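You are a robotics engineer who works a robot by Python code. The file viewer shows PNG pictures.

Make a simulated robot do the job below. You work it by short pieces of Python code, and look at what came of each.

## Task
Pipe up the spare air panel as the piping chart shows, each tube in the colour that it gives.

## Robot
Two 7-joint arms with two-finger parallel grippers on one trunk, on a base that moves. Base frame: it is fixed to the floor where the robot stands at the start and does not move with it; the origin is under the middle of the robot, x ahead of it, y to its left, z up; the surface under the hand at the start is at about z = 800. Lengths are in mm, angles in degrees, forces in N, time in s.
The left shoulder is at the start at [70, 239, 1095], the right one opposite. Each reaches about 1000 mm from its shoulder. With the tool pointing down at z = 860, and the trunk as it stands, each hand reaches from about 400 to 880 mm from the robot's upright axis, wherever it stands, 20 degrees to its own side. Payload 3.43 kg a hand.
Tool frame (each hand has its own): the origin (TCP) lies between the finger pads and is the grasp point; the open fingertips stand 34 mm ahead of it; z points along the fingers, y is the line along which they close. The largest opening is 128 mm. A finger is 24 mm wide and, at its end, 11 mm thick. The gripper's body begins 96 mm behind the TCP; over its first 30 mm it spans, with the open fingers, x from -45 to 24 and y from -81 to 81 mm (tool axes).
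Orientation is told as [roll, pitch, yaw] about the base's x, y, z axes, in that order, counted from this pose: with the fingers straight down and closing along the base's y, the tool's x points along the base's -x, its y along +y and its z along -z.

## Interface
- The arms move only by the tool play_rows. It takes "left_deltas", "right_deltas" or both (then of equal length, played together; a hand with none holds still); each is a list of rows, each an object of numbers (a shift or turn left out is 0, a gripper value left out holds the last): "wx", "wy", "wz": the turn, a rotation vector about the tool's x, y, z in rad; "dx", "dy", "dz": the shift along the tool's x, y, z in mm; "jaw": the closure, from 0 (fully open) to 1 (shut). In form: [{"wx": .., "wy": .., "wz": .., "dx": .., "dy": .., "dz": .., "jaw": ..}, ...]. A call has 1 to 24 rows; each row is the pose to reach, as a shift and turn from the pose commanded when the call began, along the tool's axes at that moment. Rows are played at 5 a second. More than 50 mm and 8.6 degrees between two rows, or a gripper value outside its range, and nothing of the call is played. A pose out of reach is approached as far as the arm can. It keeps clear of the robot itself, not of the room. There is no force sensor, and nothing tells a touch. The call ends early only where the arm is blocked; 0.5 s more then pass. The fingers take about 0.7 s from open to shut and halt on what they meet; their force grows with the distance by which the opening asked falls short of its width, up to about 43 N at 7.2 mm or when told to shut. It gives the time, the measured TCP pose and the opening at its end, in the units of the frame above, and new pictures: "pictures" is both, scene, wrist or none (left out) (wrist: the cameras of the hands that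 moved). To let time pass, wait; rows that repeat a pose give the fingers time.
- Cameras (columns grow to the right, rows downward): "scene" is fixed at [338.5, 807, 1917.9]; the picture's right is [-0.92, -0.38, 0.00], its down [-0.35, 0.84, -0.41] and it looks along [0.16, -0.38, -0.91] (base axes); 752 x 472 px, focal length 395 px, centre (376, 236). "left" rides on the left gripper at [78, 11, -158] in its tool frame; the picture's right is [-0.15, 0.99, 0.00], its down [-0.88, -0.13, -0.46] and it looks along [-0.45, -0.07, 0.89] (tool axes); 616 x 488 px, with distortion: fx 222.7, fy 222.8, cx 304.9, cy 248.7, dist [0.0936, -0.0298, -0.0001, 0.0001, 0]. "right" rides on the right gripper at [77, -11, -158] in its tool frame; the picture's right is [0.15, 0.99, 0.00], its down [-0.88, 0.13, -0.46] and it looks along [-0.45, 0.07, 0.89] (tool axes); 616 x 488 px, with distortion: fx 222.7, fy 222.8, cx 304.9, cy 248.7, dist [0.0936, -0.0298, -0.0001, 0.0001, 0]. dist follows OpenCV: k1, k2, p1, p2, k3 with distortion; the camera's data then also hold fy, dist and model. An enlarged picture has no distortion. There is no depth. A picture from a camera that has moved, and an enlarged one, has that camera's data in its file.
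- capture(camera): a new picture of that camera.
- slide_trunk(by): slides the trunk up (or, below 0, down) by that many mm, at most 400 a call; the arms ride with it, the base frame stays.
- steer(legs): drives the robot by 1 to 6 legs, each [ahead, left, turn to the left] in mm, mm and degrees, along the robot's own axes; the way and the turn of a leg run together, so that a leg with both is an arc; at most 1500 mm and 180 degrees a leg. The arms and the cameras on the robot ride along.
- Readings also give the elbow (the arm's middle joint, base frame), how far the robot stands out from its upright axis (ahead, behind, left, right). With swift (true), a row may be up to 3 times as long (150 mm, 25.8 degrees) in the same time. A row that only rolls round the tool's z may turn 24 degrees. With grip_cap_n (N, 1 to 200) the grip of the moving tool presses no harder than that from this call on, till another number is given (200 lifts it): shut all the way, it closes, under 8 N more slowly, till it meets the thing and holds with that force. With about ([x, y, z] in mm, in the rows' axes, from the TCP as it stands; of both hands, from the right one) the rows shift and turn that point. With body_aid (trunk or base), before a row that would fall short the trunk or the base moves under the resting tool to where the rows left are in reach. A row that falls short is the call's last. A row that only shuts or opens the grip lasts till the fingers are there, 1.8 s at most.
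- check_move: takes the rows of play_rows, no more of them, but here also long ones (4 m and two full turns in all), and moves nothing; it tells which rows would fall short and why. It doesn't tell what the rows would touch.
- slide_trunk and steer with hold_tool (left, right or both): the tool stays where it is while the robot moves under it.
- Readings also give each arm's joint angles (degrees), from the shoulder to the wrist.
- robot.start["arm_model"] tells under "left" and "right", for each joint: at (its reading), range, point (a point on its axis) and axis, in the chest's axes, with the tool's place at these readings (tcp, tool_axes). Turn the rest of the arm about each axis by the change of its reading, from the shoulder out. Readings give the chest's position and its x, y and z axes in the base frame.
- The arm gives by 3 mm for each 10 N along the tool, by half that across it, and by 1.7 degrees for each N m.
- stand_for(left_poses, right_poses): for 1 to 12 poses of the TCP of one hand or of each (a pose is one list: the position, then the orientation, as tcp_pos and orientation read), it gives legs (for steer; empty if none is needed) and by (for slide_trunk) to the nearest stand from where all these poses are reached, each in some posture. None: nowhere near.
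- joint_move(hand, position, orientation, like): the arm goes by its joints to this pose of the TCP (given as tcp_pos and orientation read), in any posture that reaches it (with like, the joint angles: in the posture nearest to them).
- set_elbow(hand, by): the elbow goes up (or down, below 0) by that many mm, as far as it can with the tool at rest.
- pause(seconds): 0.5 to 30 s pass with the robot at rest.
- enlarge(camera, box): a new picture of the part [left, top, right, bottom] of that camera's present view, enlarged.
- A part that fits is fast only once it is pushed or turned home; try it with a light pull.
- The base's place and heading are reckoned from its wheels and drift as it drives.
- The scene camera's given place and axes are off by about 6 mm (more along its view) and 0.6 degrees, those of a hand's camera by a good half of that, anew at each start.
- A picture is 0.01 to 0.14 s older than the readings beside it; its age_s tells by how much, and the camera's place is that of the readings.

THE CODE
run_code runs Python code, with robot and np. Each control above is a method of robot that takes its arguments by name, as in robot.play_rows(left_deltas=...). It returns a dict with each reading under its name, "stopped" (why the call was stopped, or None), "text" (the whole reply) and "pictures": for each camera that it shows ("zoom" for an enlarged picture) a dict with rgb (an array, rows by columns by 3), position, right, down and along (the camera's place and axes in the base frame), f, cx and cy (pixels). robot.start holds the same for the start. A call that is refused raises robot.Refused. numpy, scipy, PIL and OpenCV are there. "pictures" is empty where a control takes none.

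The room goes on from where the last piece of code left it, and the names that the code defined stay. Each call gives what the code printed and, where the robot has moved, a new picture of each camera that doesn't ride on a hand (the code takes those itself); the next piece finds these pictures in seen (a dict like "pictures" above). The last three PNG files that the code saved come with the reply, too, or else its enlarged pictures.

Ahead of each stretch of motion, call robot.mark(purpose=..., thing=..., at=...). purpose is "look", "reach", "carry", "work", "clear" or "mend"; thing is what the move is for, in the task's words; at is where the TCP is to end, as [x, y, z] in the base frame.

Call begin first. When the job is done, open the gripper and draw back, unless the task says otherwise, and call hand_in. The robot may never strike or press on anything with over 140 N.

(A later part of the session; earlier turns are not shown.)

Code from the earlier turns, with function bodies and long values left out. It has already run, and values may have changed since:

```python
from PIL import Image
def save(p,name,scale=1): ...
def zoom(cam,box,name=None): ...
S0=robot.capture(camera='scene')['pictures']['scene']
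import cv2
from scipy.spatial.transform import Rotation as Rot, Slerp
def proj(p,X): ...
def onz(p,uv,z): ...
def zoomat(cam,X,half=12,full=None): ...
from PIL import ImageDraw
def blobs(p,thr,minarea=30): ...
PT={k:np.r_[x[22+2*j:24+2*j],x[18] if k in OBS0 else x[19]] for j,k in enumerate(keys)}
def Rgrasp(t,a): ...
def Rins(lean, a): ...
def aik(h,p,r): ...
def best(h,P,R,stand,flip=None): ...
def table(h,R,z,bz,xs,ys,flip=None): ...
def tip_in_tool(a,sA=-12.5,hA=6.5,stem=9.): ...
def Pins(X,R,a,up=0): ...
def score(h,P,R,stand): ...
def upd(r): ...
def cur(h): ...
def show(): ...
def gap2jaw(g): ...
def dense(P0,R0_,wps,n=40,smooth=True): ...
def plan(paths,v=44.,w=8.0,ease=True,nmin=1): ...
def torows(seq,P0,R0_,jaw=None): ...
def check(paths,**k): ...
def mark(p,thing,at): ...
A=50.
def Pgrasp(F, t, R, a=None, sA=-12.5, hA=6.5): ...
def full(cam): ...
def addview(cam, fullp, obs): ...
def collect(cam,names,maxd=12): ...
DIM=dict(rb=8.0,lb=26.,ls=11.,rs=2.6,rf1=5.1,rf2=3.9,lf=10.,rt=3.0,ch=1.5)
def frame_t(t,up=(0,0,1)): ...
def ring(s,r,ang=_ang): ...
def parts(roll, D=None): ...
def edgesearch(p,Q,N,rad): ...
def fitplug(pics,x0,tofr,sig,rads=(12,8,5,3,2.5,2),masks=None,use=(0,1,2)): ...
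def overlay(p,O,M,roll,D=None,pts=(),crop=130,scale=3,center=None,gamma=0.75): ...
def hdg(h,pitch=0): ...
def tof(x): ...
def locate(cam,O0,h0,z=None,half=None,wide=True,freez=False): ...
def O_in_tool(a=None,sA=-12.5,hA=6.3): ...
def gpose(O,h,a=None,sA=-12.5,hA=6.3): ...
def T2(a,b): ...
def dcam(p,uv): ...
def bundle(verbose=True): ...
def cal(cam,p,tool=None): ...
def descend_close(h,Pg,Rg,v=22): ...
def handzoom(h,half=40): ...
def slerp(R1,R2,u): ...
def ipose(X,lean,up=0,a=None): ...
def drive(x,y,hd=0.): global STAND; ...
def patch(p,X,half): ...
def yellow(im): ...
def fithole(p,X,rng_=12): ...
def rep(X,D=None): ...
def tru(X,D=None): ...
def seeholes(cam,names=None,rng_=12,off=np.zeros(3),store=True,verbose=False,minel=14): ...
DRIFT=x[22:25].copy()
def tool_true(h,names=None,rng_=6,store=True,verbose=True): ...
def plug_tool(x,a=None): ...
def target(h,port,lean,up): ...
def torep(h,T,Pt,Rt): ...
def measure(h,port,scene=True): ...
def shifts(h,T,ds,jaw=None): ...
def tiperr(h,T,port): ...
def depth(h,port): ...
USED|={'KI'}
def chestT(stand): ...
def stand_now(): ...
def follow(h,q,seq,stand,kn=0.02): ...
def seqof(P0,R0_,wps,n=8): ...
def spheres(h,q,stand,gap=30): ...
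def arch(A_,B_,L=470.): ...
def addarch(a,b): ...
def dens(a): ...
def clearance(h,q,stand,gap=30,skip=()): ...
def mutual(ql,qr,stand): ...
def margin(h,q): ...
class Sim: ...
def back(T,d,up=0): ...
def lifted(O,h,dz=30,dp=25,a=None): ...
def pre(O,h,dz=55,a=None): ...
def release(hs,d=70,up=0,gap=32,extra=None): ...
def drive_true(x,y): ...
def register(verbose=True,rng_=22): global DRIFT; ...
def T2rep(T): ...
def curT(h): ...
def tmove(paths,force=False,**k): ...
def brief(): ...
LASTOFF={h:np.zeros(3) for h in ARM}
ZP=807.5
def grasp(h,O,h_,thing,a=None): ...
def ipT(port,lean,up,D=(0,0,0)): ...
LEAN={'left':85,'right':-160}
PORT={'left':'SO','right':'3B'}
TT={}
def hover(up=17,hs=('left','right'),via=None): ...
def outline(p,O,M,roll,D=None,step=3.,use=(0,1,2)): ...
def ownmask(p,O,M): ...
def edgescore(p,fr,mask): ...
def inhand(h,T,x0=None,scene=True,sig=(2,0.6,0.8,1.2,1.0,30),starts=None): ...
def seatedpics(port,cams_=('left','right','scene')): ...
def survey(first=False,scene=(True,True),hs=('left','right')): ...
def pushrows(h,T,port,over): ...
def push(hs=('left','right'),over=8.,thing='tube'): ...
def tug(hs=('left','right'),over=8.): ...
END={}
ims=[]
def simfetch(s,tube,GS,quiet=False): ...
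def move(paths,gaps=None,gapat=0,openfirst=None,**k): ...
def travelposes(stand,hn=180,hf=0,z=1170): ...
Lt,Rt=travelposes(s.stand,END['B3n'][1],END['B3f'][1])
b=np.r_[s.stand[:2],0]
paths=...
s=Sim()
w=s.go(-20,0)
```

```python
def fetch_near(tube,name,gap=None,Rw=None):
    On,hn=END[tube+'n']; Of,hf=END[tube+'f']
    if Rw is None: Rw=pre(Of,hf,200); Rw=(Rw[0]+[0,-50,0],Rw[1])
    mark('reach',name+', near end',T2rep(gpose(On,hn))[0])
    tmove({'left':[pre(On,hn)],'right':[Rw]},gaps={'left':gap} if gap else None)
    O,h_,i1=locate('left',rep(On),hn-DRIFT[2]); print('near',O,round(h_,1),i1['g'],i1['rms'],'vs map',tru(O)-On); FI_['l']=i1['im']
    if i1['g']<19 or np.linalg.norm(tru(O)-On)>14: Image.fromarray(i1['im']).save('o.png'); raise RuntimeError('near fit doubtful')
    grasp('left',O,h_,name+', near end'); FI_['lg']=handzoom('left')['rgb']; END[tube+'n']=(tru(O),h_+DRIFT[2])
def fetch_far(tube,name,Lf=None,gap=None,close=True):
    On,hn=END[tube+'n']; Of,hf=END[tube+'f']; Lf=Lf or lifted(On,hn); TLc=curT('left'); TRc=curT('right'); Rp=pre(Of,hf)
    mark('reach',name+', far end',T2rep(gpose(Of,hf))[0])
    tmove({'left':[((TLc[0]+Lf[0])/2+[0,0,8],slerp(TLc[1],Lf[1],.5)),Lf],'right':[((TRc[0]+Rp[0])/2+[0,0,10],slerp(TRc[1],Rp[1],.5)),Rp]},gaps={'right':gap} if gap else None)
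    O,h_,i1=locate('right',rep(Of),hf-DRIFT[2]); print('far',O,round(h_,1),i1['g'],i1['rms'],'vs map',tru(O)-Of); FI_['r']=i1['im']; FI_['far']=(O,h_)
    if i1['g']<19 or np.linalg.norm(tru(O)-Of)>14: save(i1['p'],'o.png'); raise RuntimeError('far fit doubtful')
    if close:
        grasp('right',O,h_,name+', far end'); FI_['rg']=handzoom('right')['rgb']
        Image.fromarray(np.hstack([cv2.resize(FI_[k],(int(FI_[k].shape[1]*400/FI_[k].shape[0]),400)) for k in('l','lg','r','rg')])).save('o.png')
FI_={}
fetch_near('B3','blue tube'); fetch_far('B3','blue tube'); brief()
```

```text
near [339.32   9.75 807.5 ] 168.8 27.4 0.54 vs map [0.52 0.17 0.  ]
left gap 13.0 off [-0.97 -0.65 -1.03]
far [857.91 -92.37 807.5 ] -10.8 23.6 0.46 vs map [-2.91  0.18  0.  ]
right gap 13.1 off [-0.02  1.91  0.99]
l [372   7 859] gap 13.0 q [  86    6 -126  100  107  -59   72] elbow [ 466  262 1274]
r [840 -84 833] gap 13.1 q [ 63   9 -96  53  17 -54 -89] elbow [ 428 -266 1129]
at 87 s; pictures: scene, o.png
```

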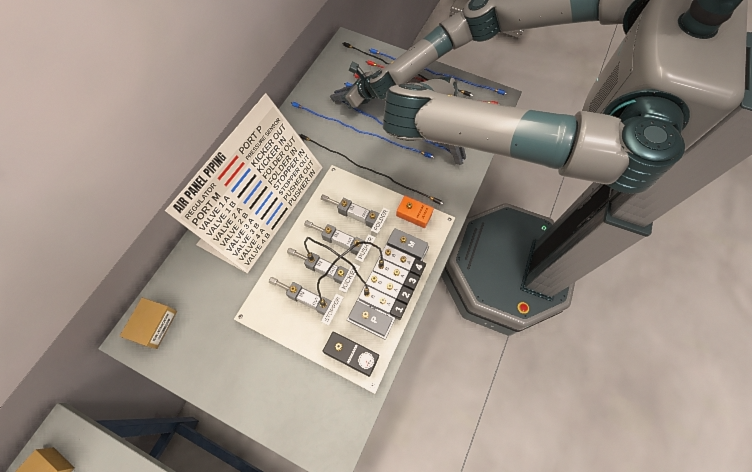

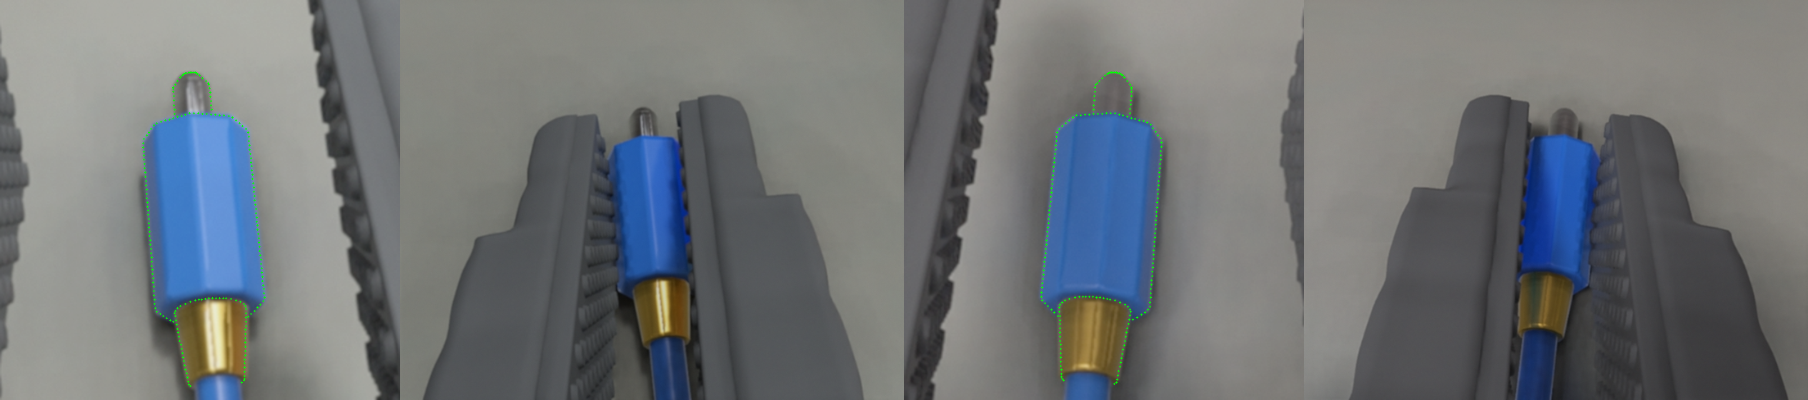

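```python
def carrypaths(s,ST,ports,leans,up=265,offs=((0,0,0),(0,0,0))):
    D=np.r_[np.array(ST)-s.stand[:2],0]
    Lc=ipT(ports[0],leans[0],up,D-np.array(offs[0])); Rc=ipT(ports[1],leans[1],up,D-np.array(offs[1]))
    L1=(s.T['left'][0]+[35,0,75],s.T['left'][1]); R1=(s.T['right'][0]+[-25,0,90],s.T['right'][1])
    return {'left':[L1,Lc],'right':[R1,Rc]}
def simjob(ST,ports,leans,offs=((0,0,0),(0,0,0)),up=265,s=None,paths=None):
    s=s or Sim(); s.move(paths or carrypaths(s,ST,ports,leans,up,offs),'carry'); s.go(*ST)
    s.move({h:[ipT(p,l,90,-np.array(o)),ipT(p,l,17),ipT(p,l,0)] for h,p,l,o in zip(('left','right'),ports,leans,offs)},'down'); return s
for ST,leans in(((-180,620),(172,-65)),((-180,570),(165,-60)),((-200,620),(172,-55))):
    print(ST,leans); simjob(ST,('1A','KO'),leans,((0,0,0),(8,-28,0)))
Image.new('RGB',(8,8)).save('x.png')
```

```text
(-180, 620) (172, -65)
carry: r lim 10 j6@15  q [ 107    8 -105  119   60  -80  109] [  82   19  -59   40  104 -105  -89]
drive: r lim 10 j6@0  q [ 107    8 -105  119   60  -80  109] [  82   19  -59   40  104 -105  -89]
down: r 1B-KI 19 finger@2 | r lim -6 j4@23 | r SHORT -7 @23  q [  69    9 -107  106   23  -83  102] [  70    4  -66    5  102  -91 -119]
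(-180, 570) (165, -60)
carry: l lim 18 j4@15 | r lim 9 j6@15  q [ 105   18 -104  126   56  -77   99] [  84   12  -59   31  102 -106  -94]
drive: l lim 18 j4@0 | r lim 9 j6@0  q [ 105   18 -104  126   56  -77   99] [  84   12  -59   31  102 -106  -94]
down: l 1B-KI 44 finger@10 | l lim 18 j4@0 | r 1B-KI -27 flange@19 | r 3B-SO -1 finger@19 | r lim -9 j4@14 | r SHORT -52 @23  q [  66   19 -105  113   20  -77   92] [ 64  16 -67  44 102 -86 -98]
(-200, 620) (172, -55)
carry: r lim -9 j4@15 | b  -0 wrist/elbow@15 | r SHORT -111 @15  q [ 107    8 -105  116   59  -79  106] [  97   -6  -65    2   93 -114 -134]
drive: r lim -9 j4@0 | b  -0 wrist/elbow@7  q [ 107    8 -105  116   59  -79  106] [  97   -6  -65    2   93 -114 -134]
down: r 1B-KI -26 body@23 | r 3B-SO -8 finger@20 | r lim -9 j4@1 | r SHORT -145 @23 | b  17 wrist/elbow@4  q [  69    9 -106  103   24  -81   99] [  78   -8  -54    2   84  -91 -142]
at 87 s; pictures: x.png
```

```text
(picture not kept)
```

```python
def findstand(ports,lls,rls,bz=None,ups=(-8,250),top=4):
    bz=stand_now()[2] if bz is None else bz; out=[]; ym=(PT[ports[0]][1]+PT[ports[1]][1])/2
    for bx in range(-220,-39,30):
        for by in np.arange(ym-180,ym+221,40):
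            s_=(bx,by,bz,0)
            L=max((min(score('left',*ipose(PT[ports[0]],l,u),s_) for u in ups),l) for l in lls); R=max((min(score('right',*ipose(PT[ports[1]],l,u),s_) for u in ups),l) for l in rls)
            out.append((round(min(L[0],R[0])),bx,int(by),round(L[0]),L[1],round(R[0]),R[1]))
    out.sort(reverse=True); return out[:top]
print(findstand(('1A','KO'),(175,165,155),(-70,-78)))
for ST,leans in(((-140,620),(165,-72)),((-150,660),(165,-72)),((-140,580),(160,-75))):
    print(ST,leans); simjob(ST,('1A','KO'),leans,((0,0,0),(8,-28,0)))
```

```text
[(26, -160, 715, 26, 155, 27, -78), (25, -130, 715, 25, 155, 30, -78), (25, -160, 675, 25, 165, 30, -78), (25, -160, 635, 25, 175, 32, -78)]
(-140, 620) (165, -72)
carry: l lim 17 j4@15 | r lim 17 j6@15  q [ 107   10 -104  127   57  -80  108] [ 75  29 -55  65 105 -98 -70]
drive: l lim 17 j4@0 | r lim 17 j6@0  q [ 107   10 -104  127   57  -80  108] [ 75  29 -55  65 105 -98 -70]
down: l 1B-KI 44 finger@10 | l lim 17 j4@0 | r 1B-KI 22 finger@2 | r lim 19 j6@0  q [  67   11 -108  113   20  -84   99] [ 60  24 -65  52 102 -79 -90]
(-150, 660) (165, -72)
carry: r lim 15 j6@15  q [ 107    5 -104  120   59  -79  107] [  77   31  -57   60  107 -100  -76]
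drive: r lim 15 j6@0  q [ 107    5 -104  120   59  -79  107] [  77   31  -57   60  107 -100  -76]
down: l 1B-KI 44 finger@10 | r 1B-KI 22 finger@2 | r lim 17 j6@0  q [  68    6 -108  108   22  -83   98] [ 61  25 -66  46 104 -82 -95]
(-140, 580) (160, -75)
carry: l lim 12 j4@15  q [ 106   18 -104  132   55  -78  101] [ 74  27 -53  68 102 -95 -63]
drive: l lim 12 j4@0  q [ 106   18 -104  132   55  -78  101] [ 74  27 -53  68 102 -95 -63]
down: l 1B-KI 42 finger@10 | l lim 12 j4@0 | r 1B-KI 23 finger@2  q [  65   20 -106  118   17  -79   91] [ 59  22 -63  55  99 -76 -83]
at 87 s; pictures: none, as the robot has not moved
```

```python
def carry(ST,ports,leans,thing,offs=((0,0,0),(0,0,0)),up=265,paths=None):
    PORT.update(left=ports[0],right=ports[1]); LEAN.update(left=leans[0],right=leans[1])
    s=Sim(); paths=paths or carrypaths(s,ST,ports,leans,up,offs)
    mark('carry',thing,ipT(ports[1],leans[1],17)[0]); tmove(paths)
    s=Sim(); w=s.go(*ST)
    if min(v[0] for k,v in w.items() if k[1]!='lim')<8: raise RuntimeError('drive not clear')
    drive_true(*ST); register(); brief()
    Image.fromarray(survey(first=True,scene=(False,False))[:,:600]).save('o.png')
    save(zoom('scene',[240,170,480,340]),'s.png',1.5)
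    Image.fromarray(np.hstack([full('left')['rgb'],full('right')['rgb']])).save('lr.png')
OFFS=((0,0,0),(8,-28,0))
carry((-150,640),('1A','KO'),(168,-73),'blue tube to VALVE 1 A and KICKER OUT',OFFS)
```

```text
drive: r lim 16 j6@0  q [ 123   -1 -117  122   63  -65  120] [ 76  31 -54  63 105 -99 -72]
drift [11.62  4.8   0.11] 25 fittings, median err 0.42
l [ 392  555 1161] gap 13.0 q [ 123   -1 -117  122   63  -65  120] elbow [ 273  851 1543]
r [ 570  466 1159] gap 13.1 q [ 76  31 -54  63 105 -99 -72] elbow [ 292  209 1244]
left 16 holes; corr [-0.56  0.01  0.57 -0.01 -0.06 -0.  ] rms 0.031
left in hand [-1.04  0.1  -1.65 -0.66  0.14 19.65] rms 0.37
    1A tip err [-0.09  0.26] face up 267.15 tilt [-0.35  0.29]
right 8 holes; corr [-0.31  0.87  0.36  0.07  0.   -0.09] rms 0.033
right in hand [-0.   -0.04 -0.35 -0.26 -0.01 22.03] rms 0.4
    KO tip err [ 10.05 -31.64] face up 263.87 tilt [ 0.26 -0.22]
at 96 s; pictures: scene, o.png, s.png, lr.png
```

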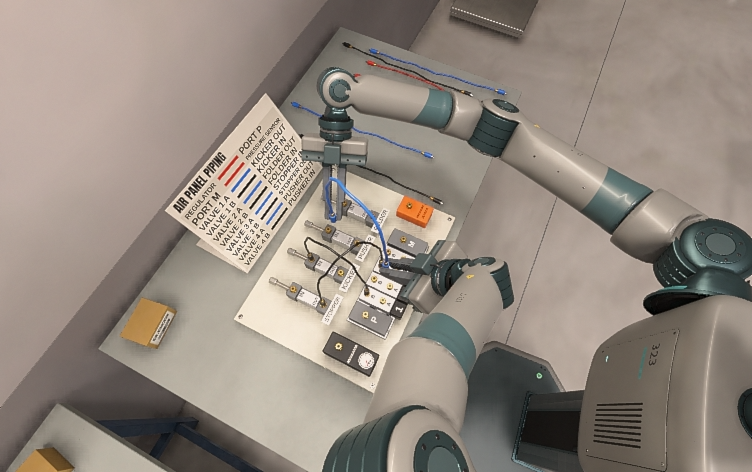

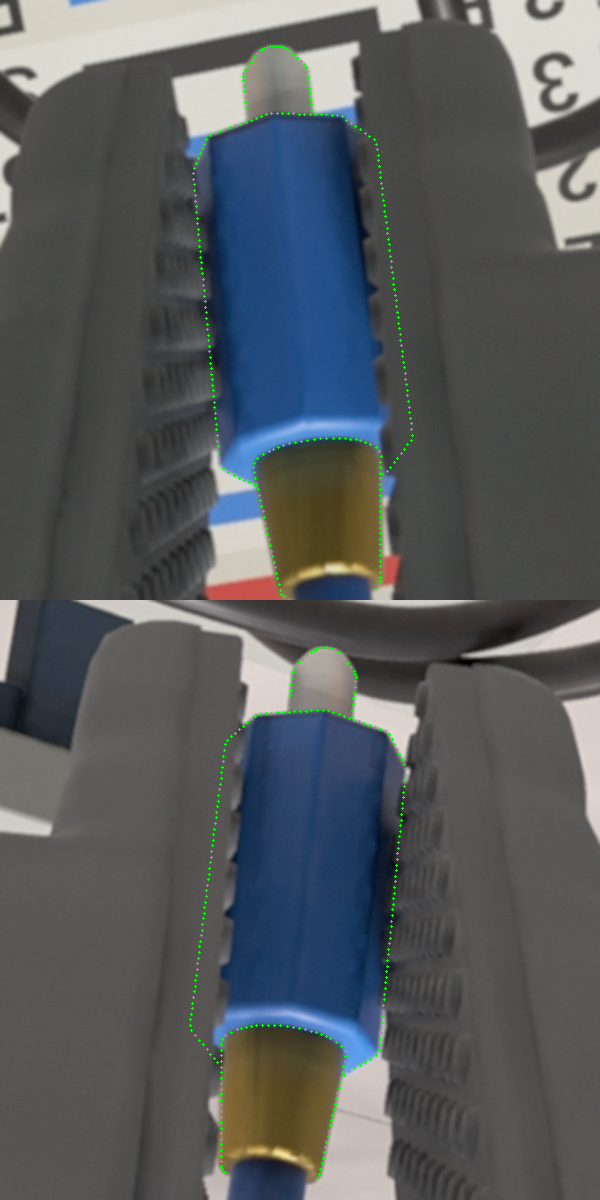

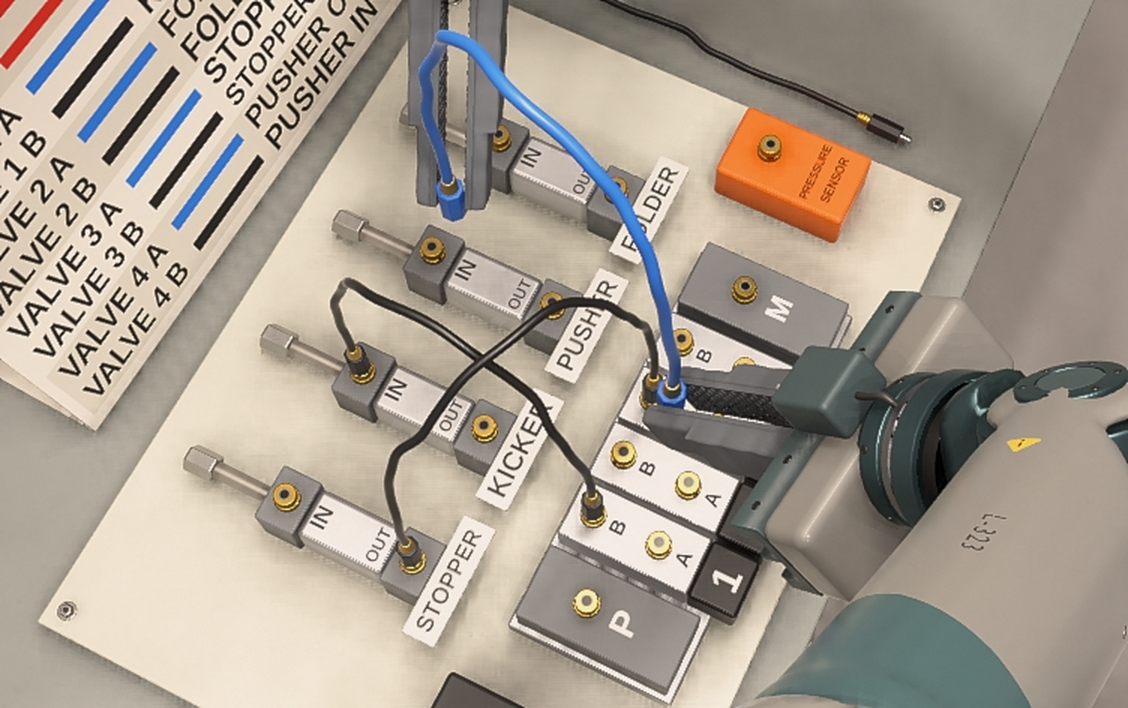

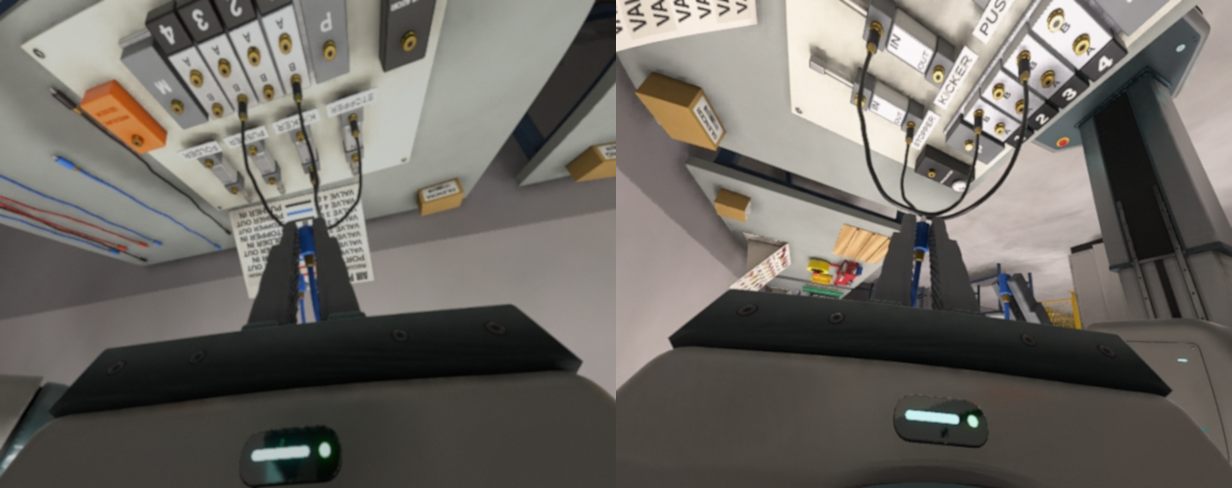

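```python
def lower(offs=((0,0,0),(0,0,0)),zvia=85,scene=(True,True)):
    via={}
    for h,o in zip(('left','right'),offs):
        P,R=target(h,PORT[h],LEAN[h],zvia); via[h]=[(P+np.array(o,float),R)]
    hover(via=via); brief()
    Image.fromarray(survey(scene=scene)).save('o.png'); save(zoom('scene',[240,170,480,340]),'s.png',1.5)
lower(OFFS)
```

```text
l [392 555 910] gap 13.0 q [  88   -3 -128  111   32  -75  125] elbow [ 335  840 1290]
r [561 500 911] gap 13.1 q [ 59  25 -58  53  98 -84 -89] elbow [ 268  251 1135]
left 11 holes; corr [-0.19  0.16  0.93 -0.04 -0.1  -0.09] rms 0.03
left own only [-1.5   0.24 -2.39 -0.05  0.28] scene score 24.9
left in hand [-0.84  0.15 -1.3  -0.83  0.41 21.49] rms 0.36
    1A tip err [0.75 0.41] face up 16.81 tilt [-0.28  0.23]
right 10 holes; corr [-0.6  -0.16  0.84 -0.05 -0.01 -0.12] rms 0.029
right own only [-0.   -0.05 -0.25 -0.09 -0.07] scene score 27.9
right in hand [ 0.29 -0.03  0.25 -0.31 -0.01 21.04] rms 0.37
    KO tip err [0.62 1.85] face up 16.85 tilt [ 0.06 -0.16]
at 99 s; pictures: scene, o.png, s.png
```

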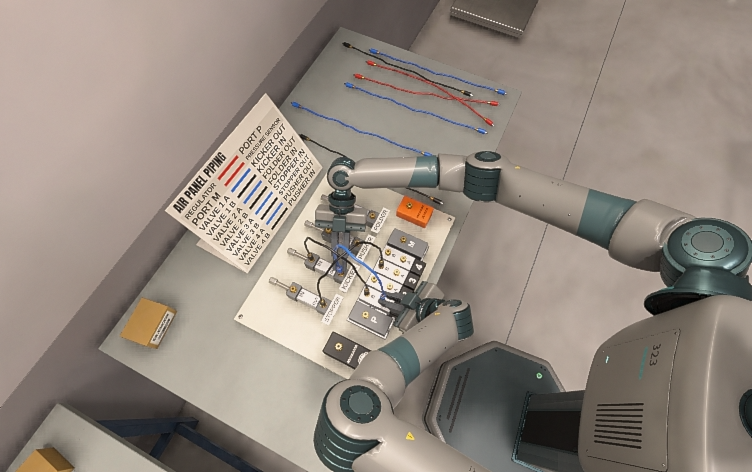

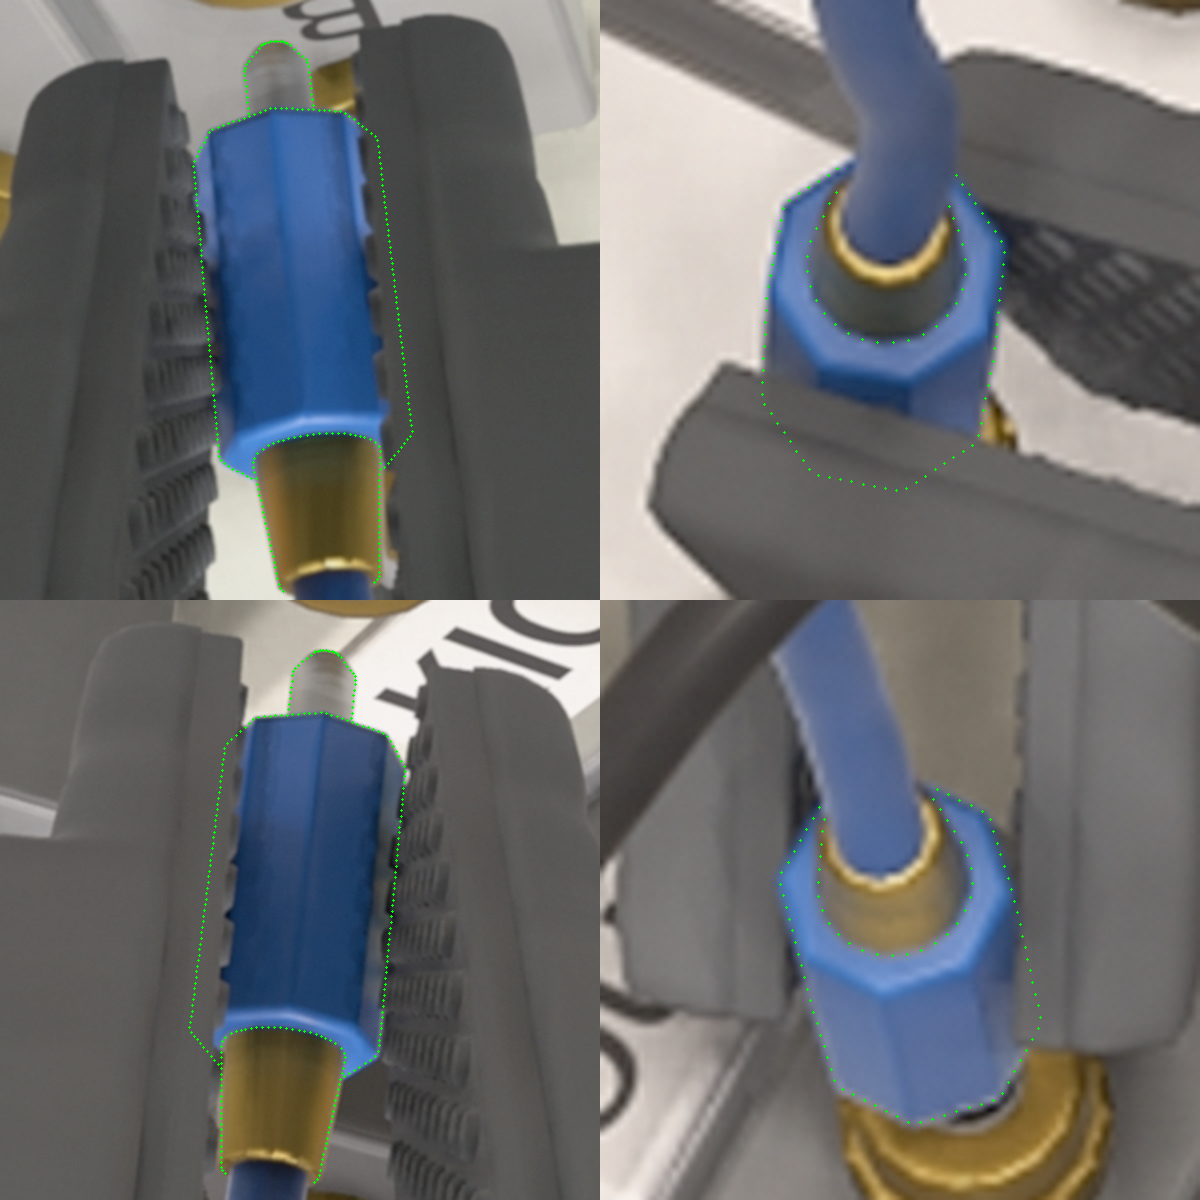

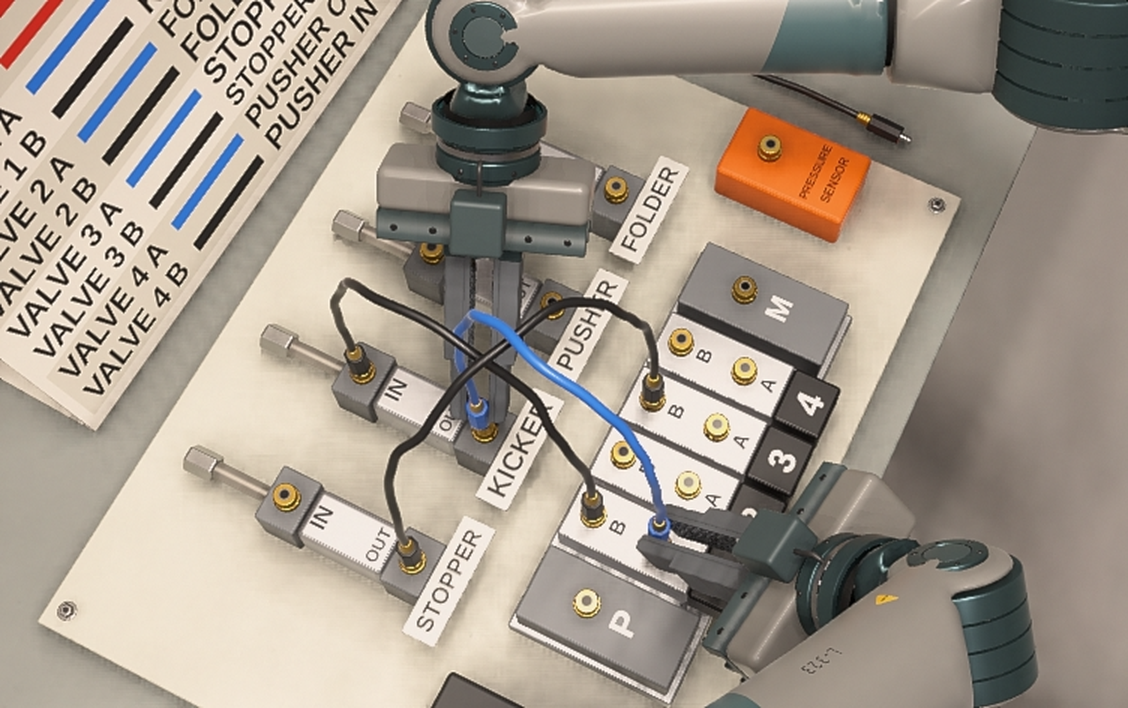

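```python
ups=push(thing='blue tube into VALVE 1 A and KICKER OUT')
assert max(ups.values())<0.5
tug(); addarch('1A','KO')
s0=cal('scene',S0)
p=cal('scene',zoom('scene',[400,180,470,230])); im=Image.fromarray(p['rgb']); dr=ImageDraw.Draw(im)
for y in(170,180,190,200):
    for x_ in range(300,420,10):
        u,v=proj(p,[x_,y,806]); dr.ellipse([u-1.5,v-1.5,u+1.5,v+1.5],fill=(0,255,0) if y!=190 else(255,0,0))
im.save('s.png')
print(findstand(('4B','PI'),(175,165,155),(-70,-80,-90)))
```

```text
left 1A xy [0.59 0.19] face up -0.4
right KO xy [ 0.01 -0.32] face up -0.23
left 1A xy [0.44 0.23] face up -0.22
right KO xy [-0.   -0.39] face up -0.23
[(24, -100, 554, 24, 155, 34, -90), (23, -100, 594, 23, 155, 32, -90), (22, -70, 594, 22, 155, 38, -90), (22, -100, 514, 22, 175, 36, -90)]
at 102 s; pictures: scene, hz.png, s.png
```

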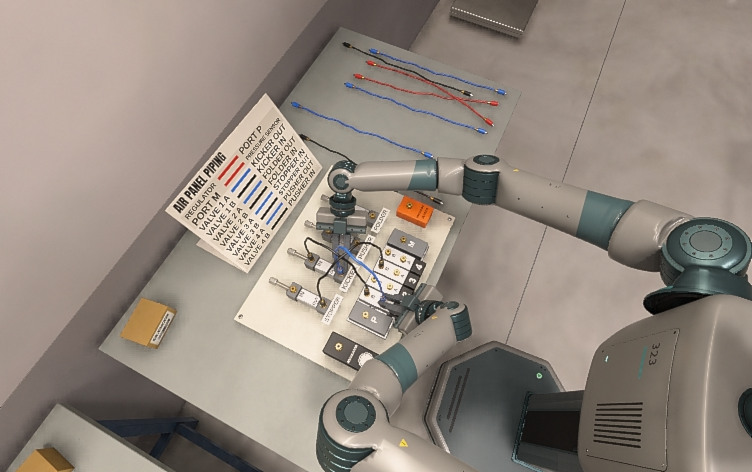

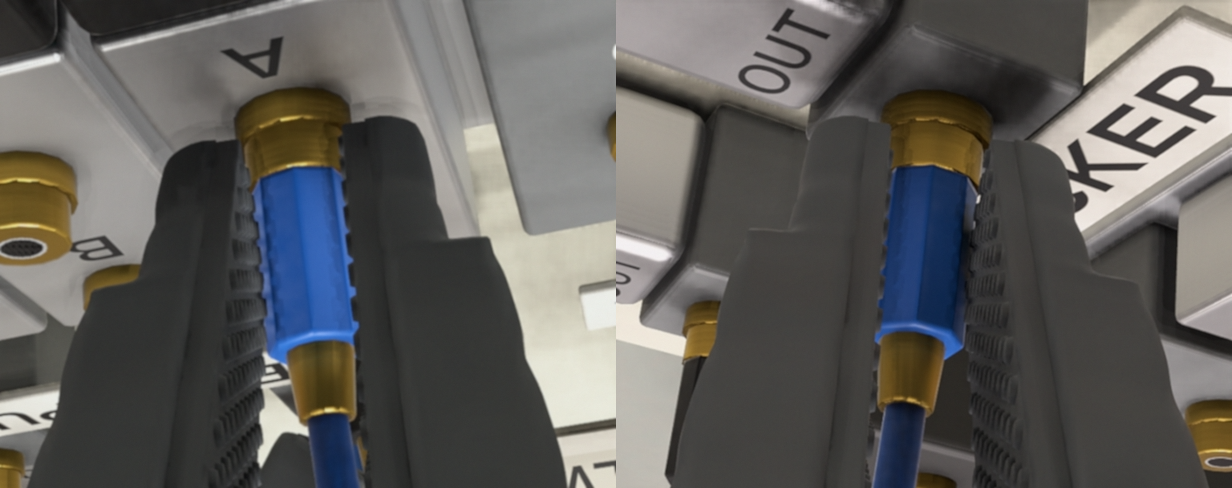

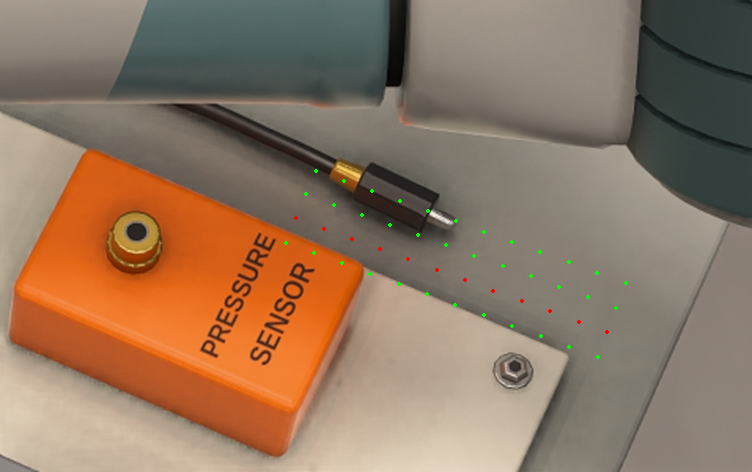

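```python
def awaypaths(s,tube,d=80):
    Lt,Rt=travelposes(s.stand,END[tube+'n'][1],END[tube+'f'][1]); out={}
    for h,T in(('left',Lt),('right',Rt)):
        B=back(s.T[h],d); M=(np.r_[B[0][:2]*.75+T[0][:2]*.25,1120],slerp(B[1],T[1],.35)); out[h]=[B,M,T]
    return out
s=Sim(); paths=awaypaths(s,'K3'); s.move(paths,'away'); GS=(-50,140); s.go(*GS)
On,hn=END['K3n']; Of,hf=END['K3f']; Of2=Of+[-100,0,0]; Rw=pre(Of2,-2,200); Rw=(Rw[0]+[30,-110,0],Rw[1])
s.move({'left':[pre(On,hn)],'right':[Rw]},'to pre'); s.move({'left':[gpose(On,hn)]},'L grasp')
Lf=lifted(On+[-100,-45,0],180); s.move({'left':[(s.T['left'][0]+[-8,-5,25],s.T['left'][1]),Lf]},'drag')
s.move({'right':[pre(Of2,0)]},'R pre'); s.move({'right':[gpose(Of2,0)]},'R grasp')
```

```text
away: l 1A-KO 9 finger@0 | l lim 17 j6@23 | r 1B-KI 41 finger@13 | r 1A-KO 11 finger@0  q [ 96  23 -93 105 130 -98  76] [  90   35  -89   94   48  -75 -108]
drive: l lim 17 j6@0  q [ 96  23 -93 105 130 -98  76] [  90   35  -89   94   48  -75 -108]
to pre: l lim 17 j6@7  q [  71    7 -106   65  119  -98   50] [  78   27  -93   86   30  -63 -101]
L grasp: l table 15 body@7 | l lim 17 j6@0  q [  66    5 -106   60  115  -96   47] [  78   27  -93   86   30  -63 -101]
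drag: l table 19 body@0 | l lim 19 j6@4  q [  69   13 -107  107   90  -74   92] [  78   27  -93   86   30  -63 -101]
R pre:   q [  69   13 -107  107   90  -74   92] [ 65  14 -95  73  16 -60 -93]
R grasp: r table 15 body@7  q [  69   13 -107  107   90  -74   92] [ 60  10 -93  62  12 -53 -94]
at 102 s; pictures: none, as the robot has not moved
```

```python
def leave(tube,GS,thing,nxt,paths=None):
    s=Sim(); paths=paths or awaypaths(s,tube)
    mark('clear',thing,T2rep(paths['right'][-1])[0]); tmove(paths,openfirst={'left':32,'right':32})
    s=Sim(); w=s.go(*GS)
    if min(v[0] for k,v in w.items() if k[1]!='lim')<8: raise RuntimeError('drive not clear')
    mark('reach',nxt+', near end',T2rep(gpose(*END[tube+'n']))[0]); drive_true(*GS); register(); brief()
    save(zoom('scene',[240,170,480,340]),'s.png',1.5)
leave('K3',GS,'blue tube','black tube')
mark('reach','black tube, near end',T2rep(gpose(On,hn))[0])
tmove({'left':[pre(On,hn)],'right':[Rw]},gaps={'left':25}); brief()
O,h_,i1=locate('left',rep(On),hn-DRIFT[2]); print('near',O,round(h_,1),i1['g'],i1['rms'],'vs map',tru(O)-On)
Image.fromarray(np.hstack([i1['im'],cv2.resize(handzoom('left',90)['rgb'],(707,560))])).save('o.png')
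```

```text
off right [-3.4  -1.78  4.6 ] [ 0.41 -0.15  0.04]
drive:   q [100  23 -96 107 132 -94  76] [  84   36  -78   97   45  -80 -112]
drift [11.06 -3.11  0.03] 8 fittings, median err 0.17
l [ 361  209 1171] gap 32.0 q [100  23 -96 107 132 -94  76] elbow [ 404  528 1393]
r [ 751  -66 1175] gap 32.2 q [  84   36  -78   96   45  -80 -112] elbow [ 373 -317 1292]
l [410 166 887] gap 24.9 q [  73    6 -108   66  122  -96   50] elbow [ 412  406 1186]
r [ 785    5 1032] gap 32.2 q [  73   28  -84   87   28  -66 -107] elbow [ 387 -262 1214]
near [356.22 173.31 807.5 ] 173.3 25.9 0.6 vs map [-1.51 -1.31  0.  ]
at 112 s; pictures: scene, s.png, o.png
```

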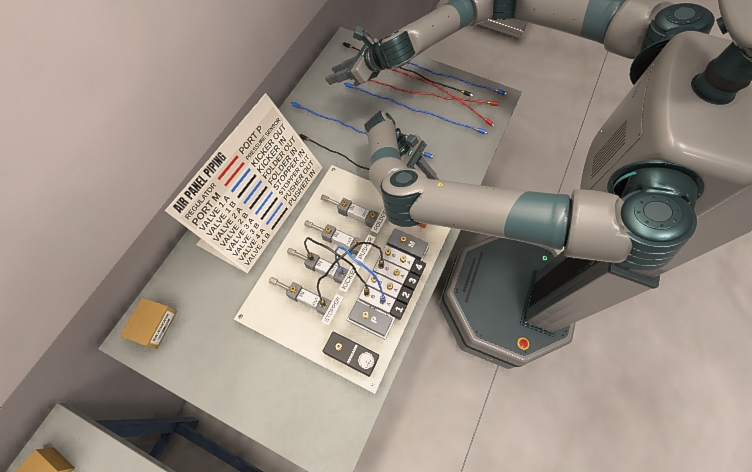

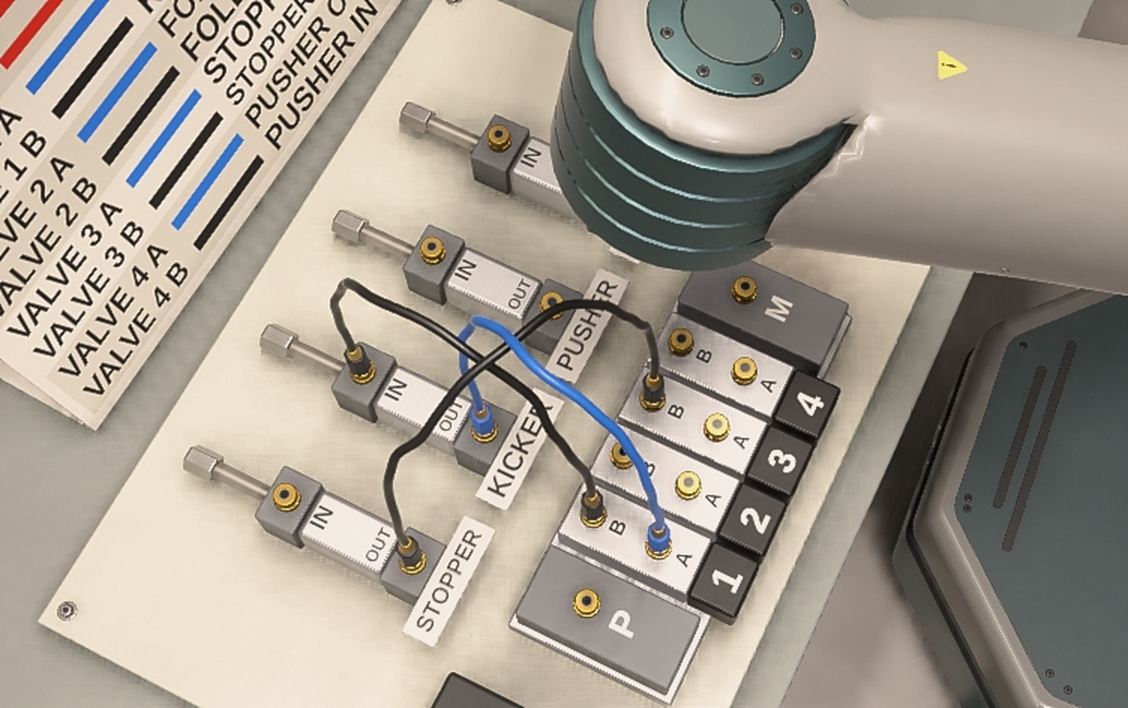

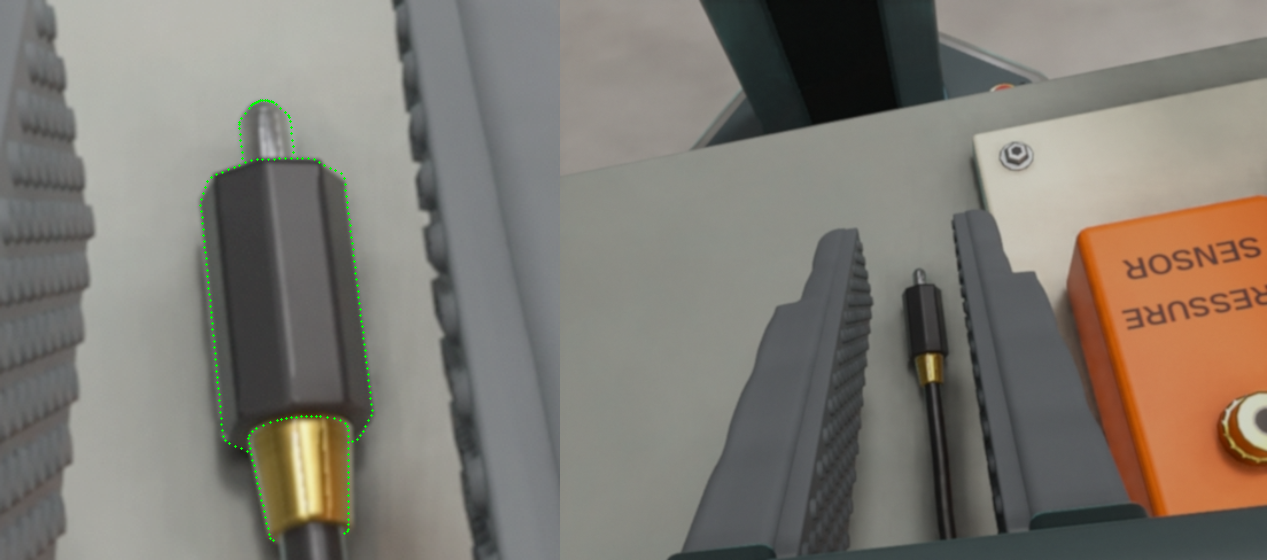

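```python
grasp('left',O,h_,'black tube, near end'); FI_['lg']=handzoom('left')['rgb']
TLc=curT('left'); mark('carry','black tube, away from the chart',T2rep(Lf)[0])
tmove({'left':[(TLc[0]+[-8,-5,25],TLc[1]),Lf]},v=28); brief()
ps=cal('scene',zoomat('scene',[790,110,ZP],40,cal('scene',full('scene')))); save(ps,'s.png')
for h in blobs(ps,0.55): print(onz(ps,h[:2],ZP),h[2])
save(full('right'),'r.png',1.5)
```

```text
left gap 13.1 off [2.35 0.07 0.17]
l [288 127 861] gap 13.0 q [  76   10 -115  107   94  -65   92] elbow [ 414  440 1209]
r [ 785    5 1031] gap 32.2 q [  73   28  -84   87   28  -66 -107] elbow [ 390 -259 1210]
[957.23   0.17 807.5 ] 127.5
[766.96 123.45 807.5 ] 200.5
at 116 s; pictures: scene, s.png, r.png
```

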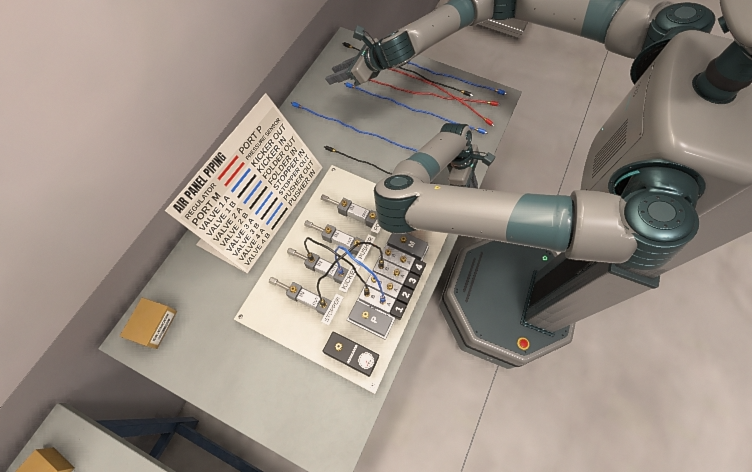

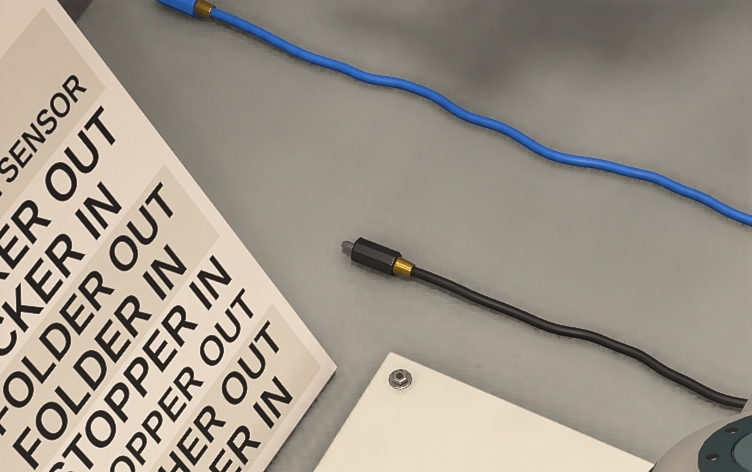

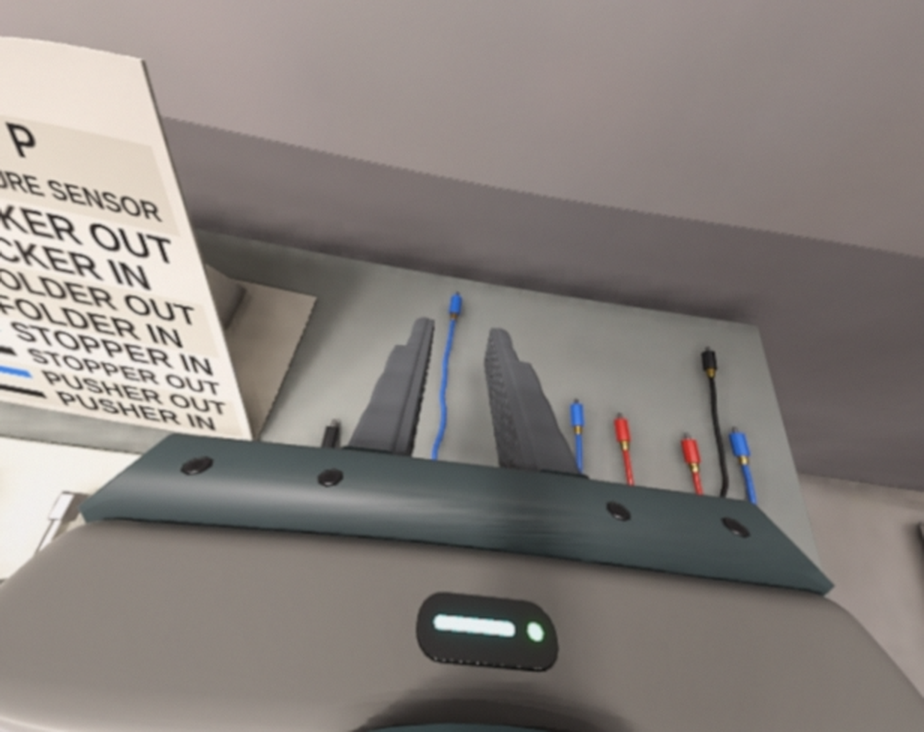

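```python
Of,hf,i_=locate('scene',[798,122],-3); print(Of,hf,i_['g']); END['K3f']=(Of,hf)
s=Sim(); w=s.move({'right':[pre(Of,hf),gpose(Of,hf)]},'R grasp')
assert w['right','chart'][0]>25 and w['both',''][0]>20
mark('reach','black tube, far end',T2rep(gpose(Of,hf))[0])
tmove({'right':[pre(Of,hf)]})
O,h_,i1=locate('right',rep(Of),hf-DRIFT[2]); print('far',O,round(h_,1),i1['g'],i1['rms'],'vs map',tru(O)-Of)
assert i1['g']>19 and np.linalg.norm(tru(O)-Of)<10
grasp('right',O,h_,'black tube, far end'); brief()
Image.fromarray(np.hstack([cv2.resize(FI_['lg'],(707,560)),i1['im'],cv2.resize(handzoom('right')['rgb'],(707,560))])).save('o.png')
for ST,leans in(((-100,515),(175,-88)),((-95,550),(178,-88)),((-110,530),(180,-90))):
    print(ST,leans); simjob(ST,('4B','PI'),leans)
```

```text
[796.29 122.72 807.5 ] -1.6590904154081096 29.9
R grasp: r chart 41 finger@15 | r table 15 body@15  q [  76   10 -115  107   94  -65   92] [ 58   8 -88  60  10 -55 -97]
far [784.92 124.62 807.5 ] -1.6 22.8 0.52 vs map [-0.15 -1.05  0.  ]
right gap 12.9 off [-2.5   0.52 -1.87]
l [288 129 860] gap 13.0 q [  76   10 -115  107   94  -65   92] elbow [ 414  440 1209]
r [763 123 831] gap 12.9 q [ 58   9 -89  62  10 -56 -96] elbow [ 375 -119 1102]
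(-100, 515) (175, -88)
carry: r chart 43 finger@0 | r table 25 body@0 | b  35 wrist/fore@6  q [ 107    1 -103  120   62  -87  117] [ 70  24 -42  67  90 -95 -55]
drive:   q [ 107    1 -103  120   62  -87  117] [ 70  24 -42  67  90 -95 -55]
down: l 3B-SO 11 finger@15  q [  69    2 -110  107   25  -90  110] [ 56  21 -53  51  91 -75 -77]
(-95, 550) (178, -88)
carry: l lim 18 j2@15 | r chart 43 finger@0 | r table 25 body@0 | r lim 20 j6@15 | b  35 wrist/fore@6  q [ 108   -5 -103  114   65  -88  120] [ 70  28 -43  68  93 -95 -57]
drive: l lim 18 j2@0 | r lim 20 j6@0  q [ 108   -5 -103  114   65  -88  120] [ 70  28 -43  68  93 -95 -57]
down: l 3B-SO 12 finger@15 | l lim 16 j2@6  q [  69   -4 -110  102   28  -92  113] [ 56  25 -54  52  93 -76 -79]
(-110, 530) (180, -90)
carry: r chart 43 finger@0 | r table 25 body@0 | b  35 wrist/fore@6  q [ 108   -3 -104  114   65  -88  119] [ 70  25 -42  66  90 -95 -55]
drive:   q [ 108   -3 -104  114   65  -88  119] [ 70  25 -42  66  90 -95 -55]
down: l 3B-SO 13 finger@15 | l lim 18 j2@6  q [  69   -2 -110  102   28  -92  113] [ 57  22 -52  49  91 -75 -78]
at 120 s; pictures: scene, o.png
```

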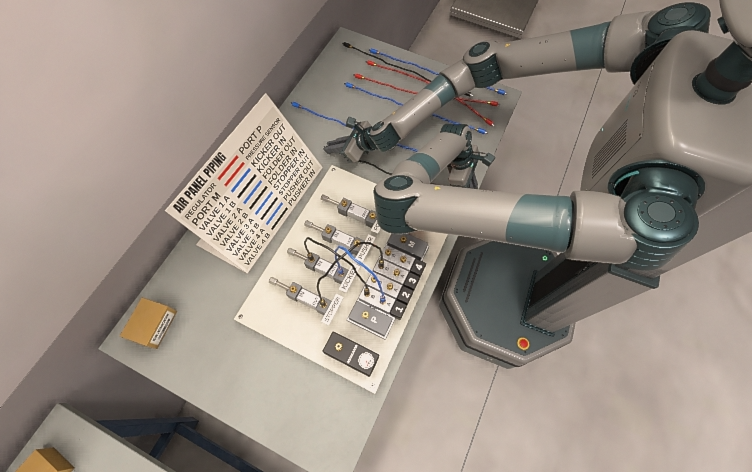

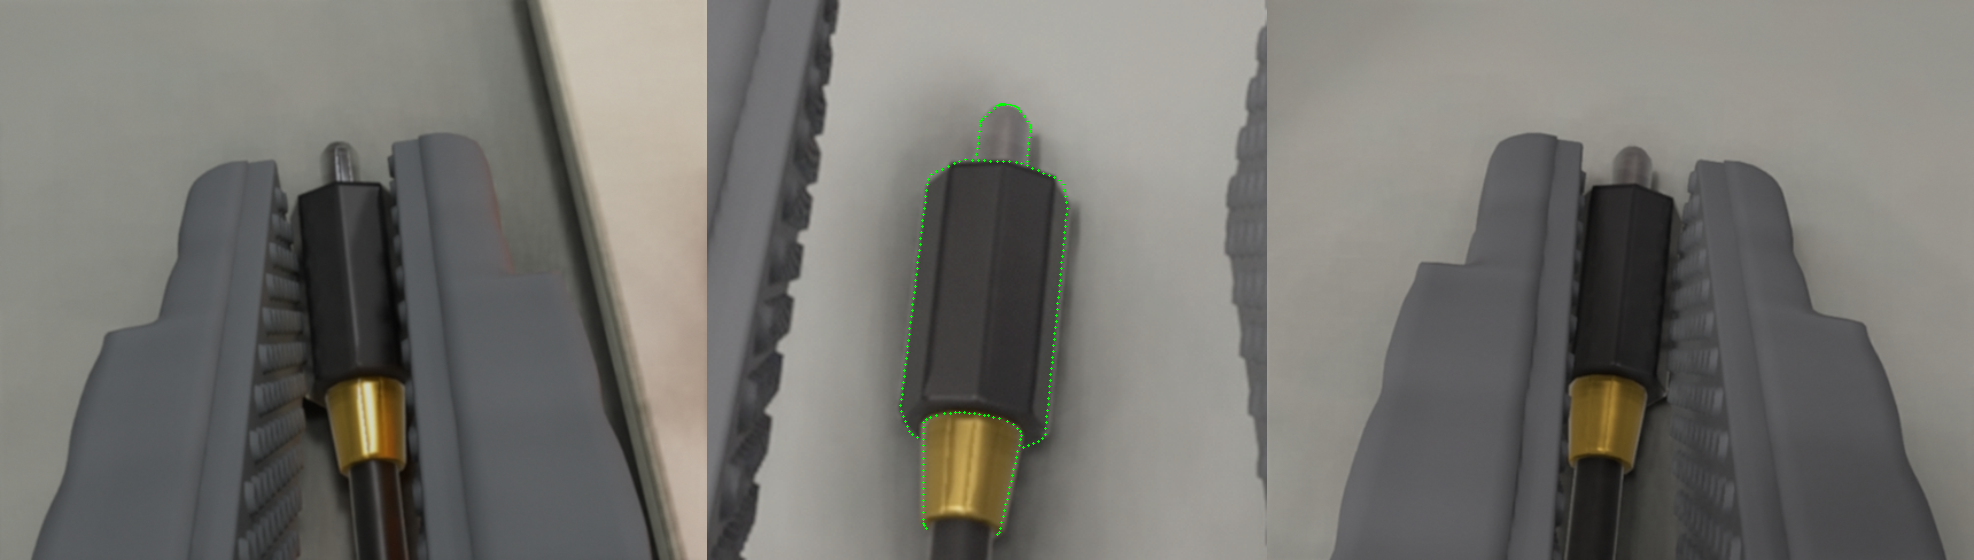

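```python
OFFS=((-5,-12,0),(0,0,0))
carry((-105,505),('4B','PI'),(177,-88),'black tube to VALVE 4 B and PUSHER IN',OFFS,up=240)
```

```text
drive: r lim 19 j6@0  q [ 111   -3 -109  119   63  -83  124] [ 67  22 -38  66  86 -96 -56]
drift [13.49 -1.82 -0.02] 21 fittings, median err 0.26
l [ 424  406 1136] gap 13.1 q [ 111   -3 -109  119   62  -83  124] elbow [ 350  705 1467]
r [ 645  397 1136] gap 12.9 q [ 67  22 -38  66  86 -96 -56] elbow [ 339  137 1190]
left 11 holes; corr [ 0.35 -0.43 -0.38  0.08 -0.05  0.01] rms 0.027
left in hand [ 1.29 -0.03 -0.55 -0.42 -0.63 20.57] rms 0.43
    4B tip err [-5.44 -7.36] face up 239.45 tilt [ 0.01 -0.39]
right 10 holes; corr [-0.41 -0.66  0.77 -0.02 -0.01 -0.1 ] rms 0.02
right in hand [ 0.66 -0.1  -0.44 -0.07 -0.2  25.04] rms 0.42
    PI tip err [2.4  4.09] face up 240.62 tilt [ 0.06 -0.09]
at 129 s; pictures: scene, o.png, s.png, lr.png
```

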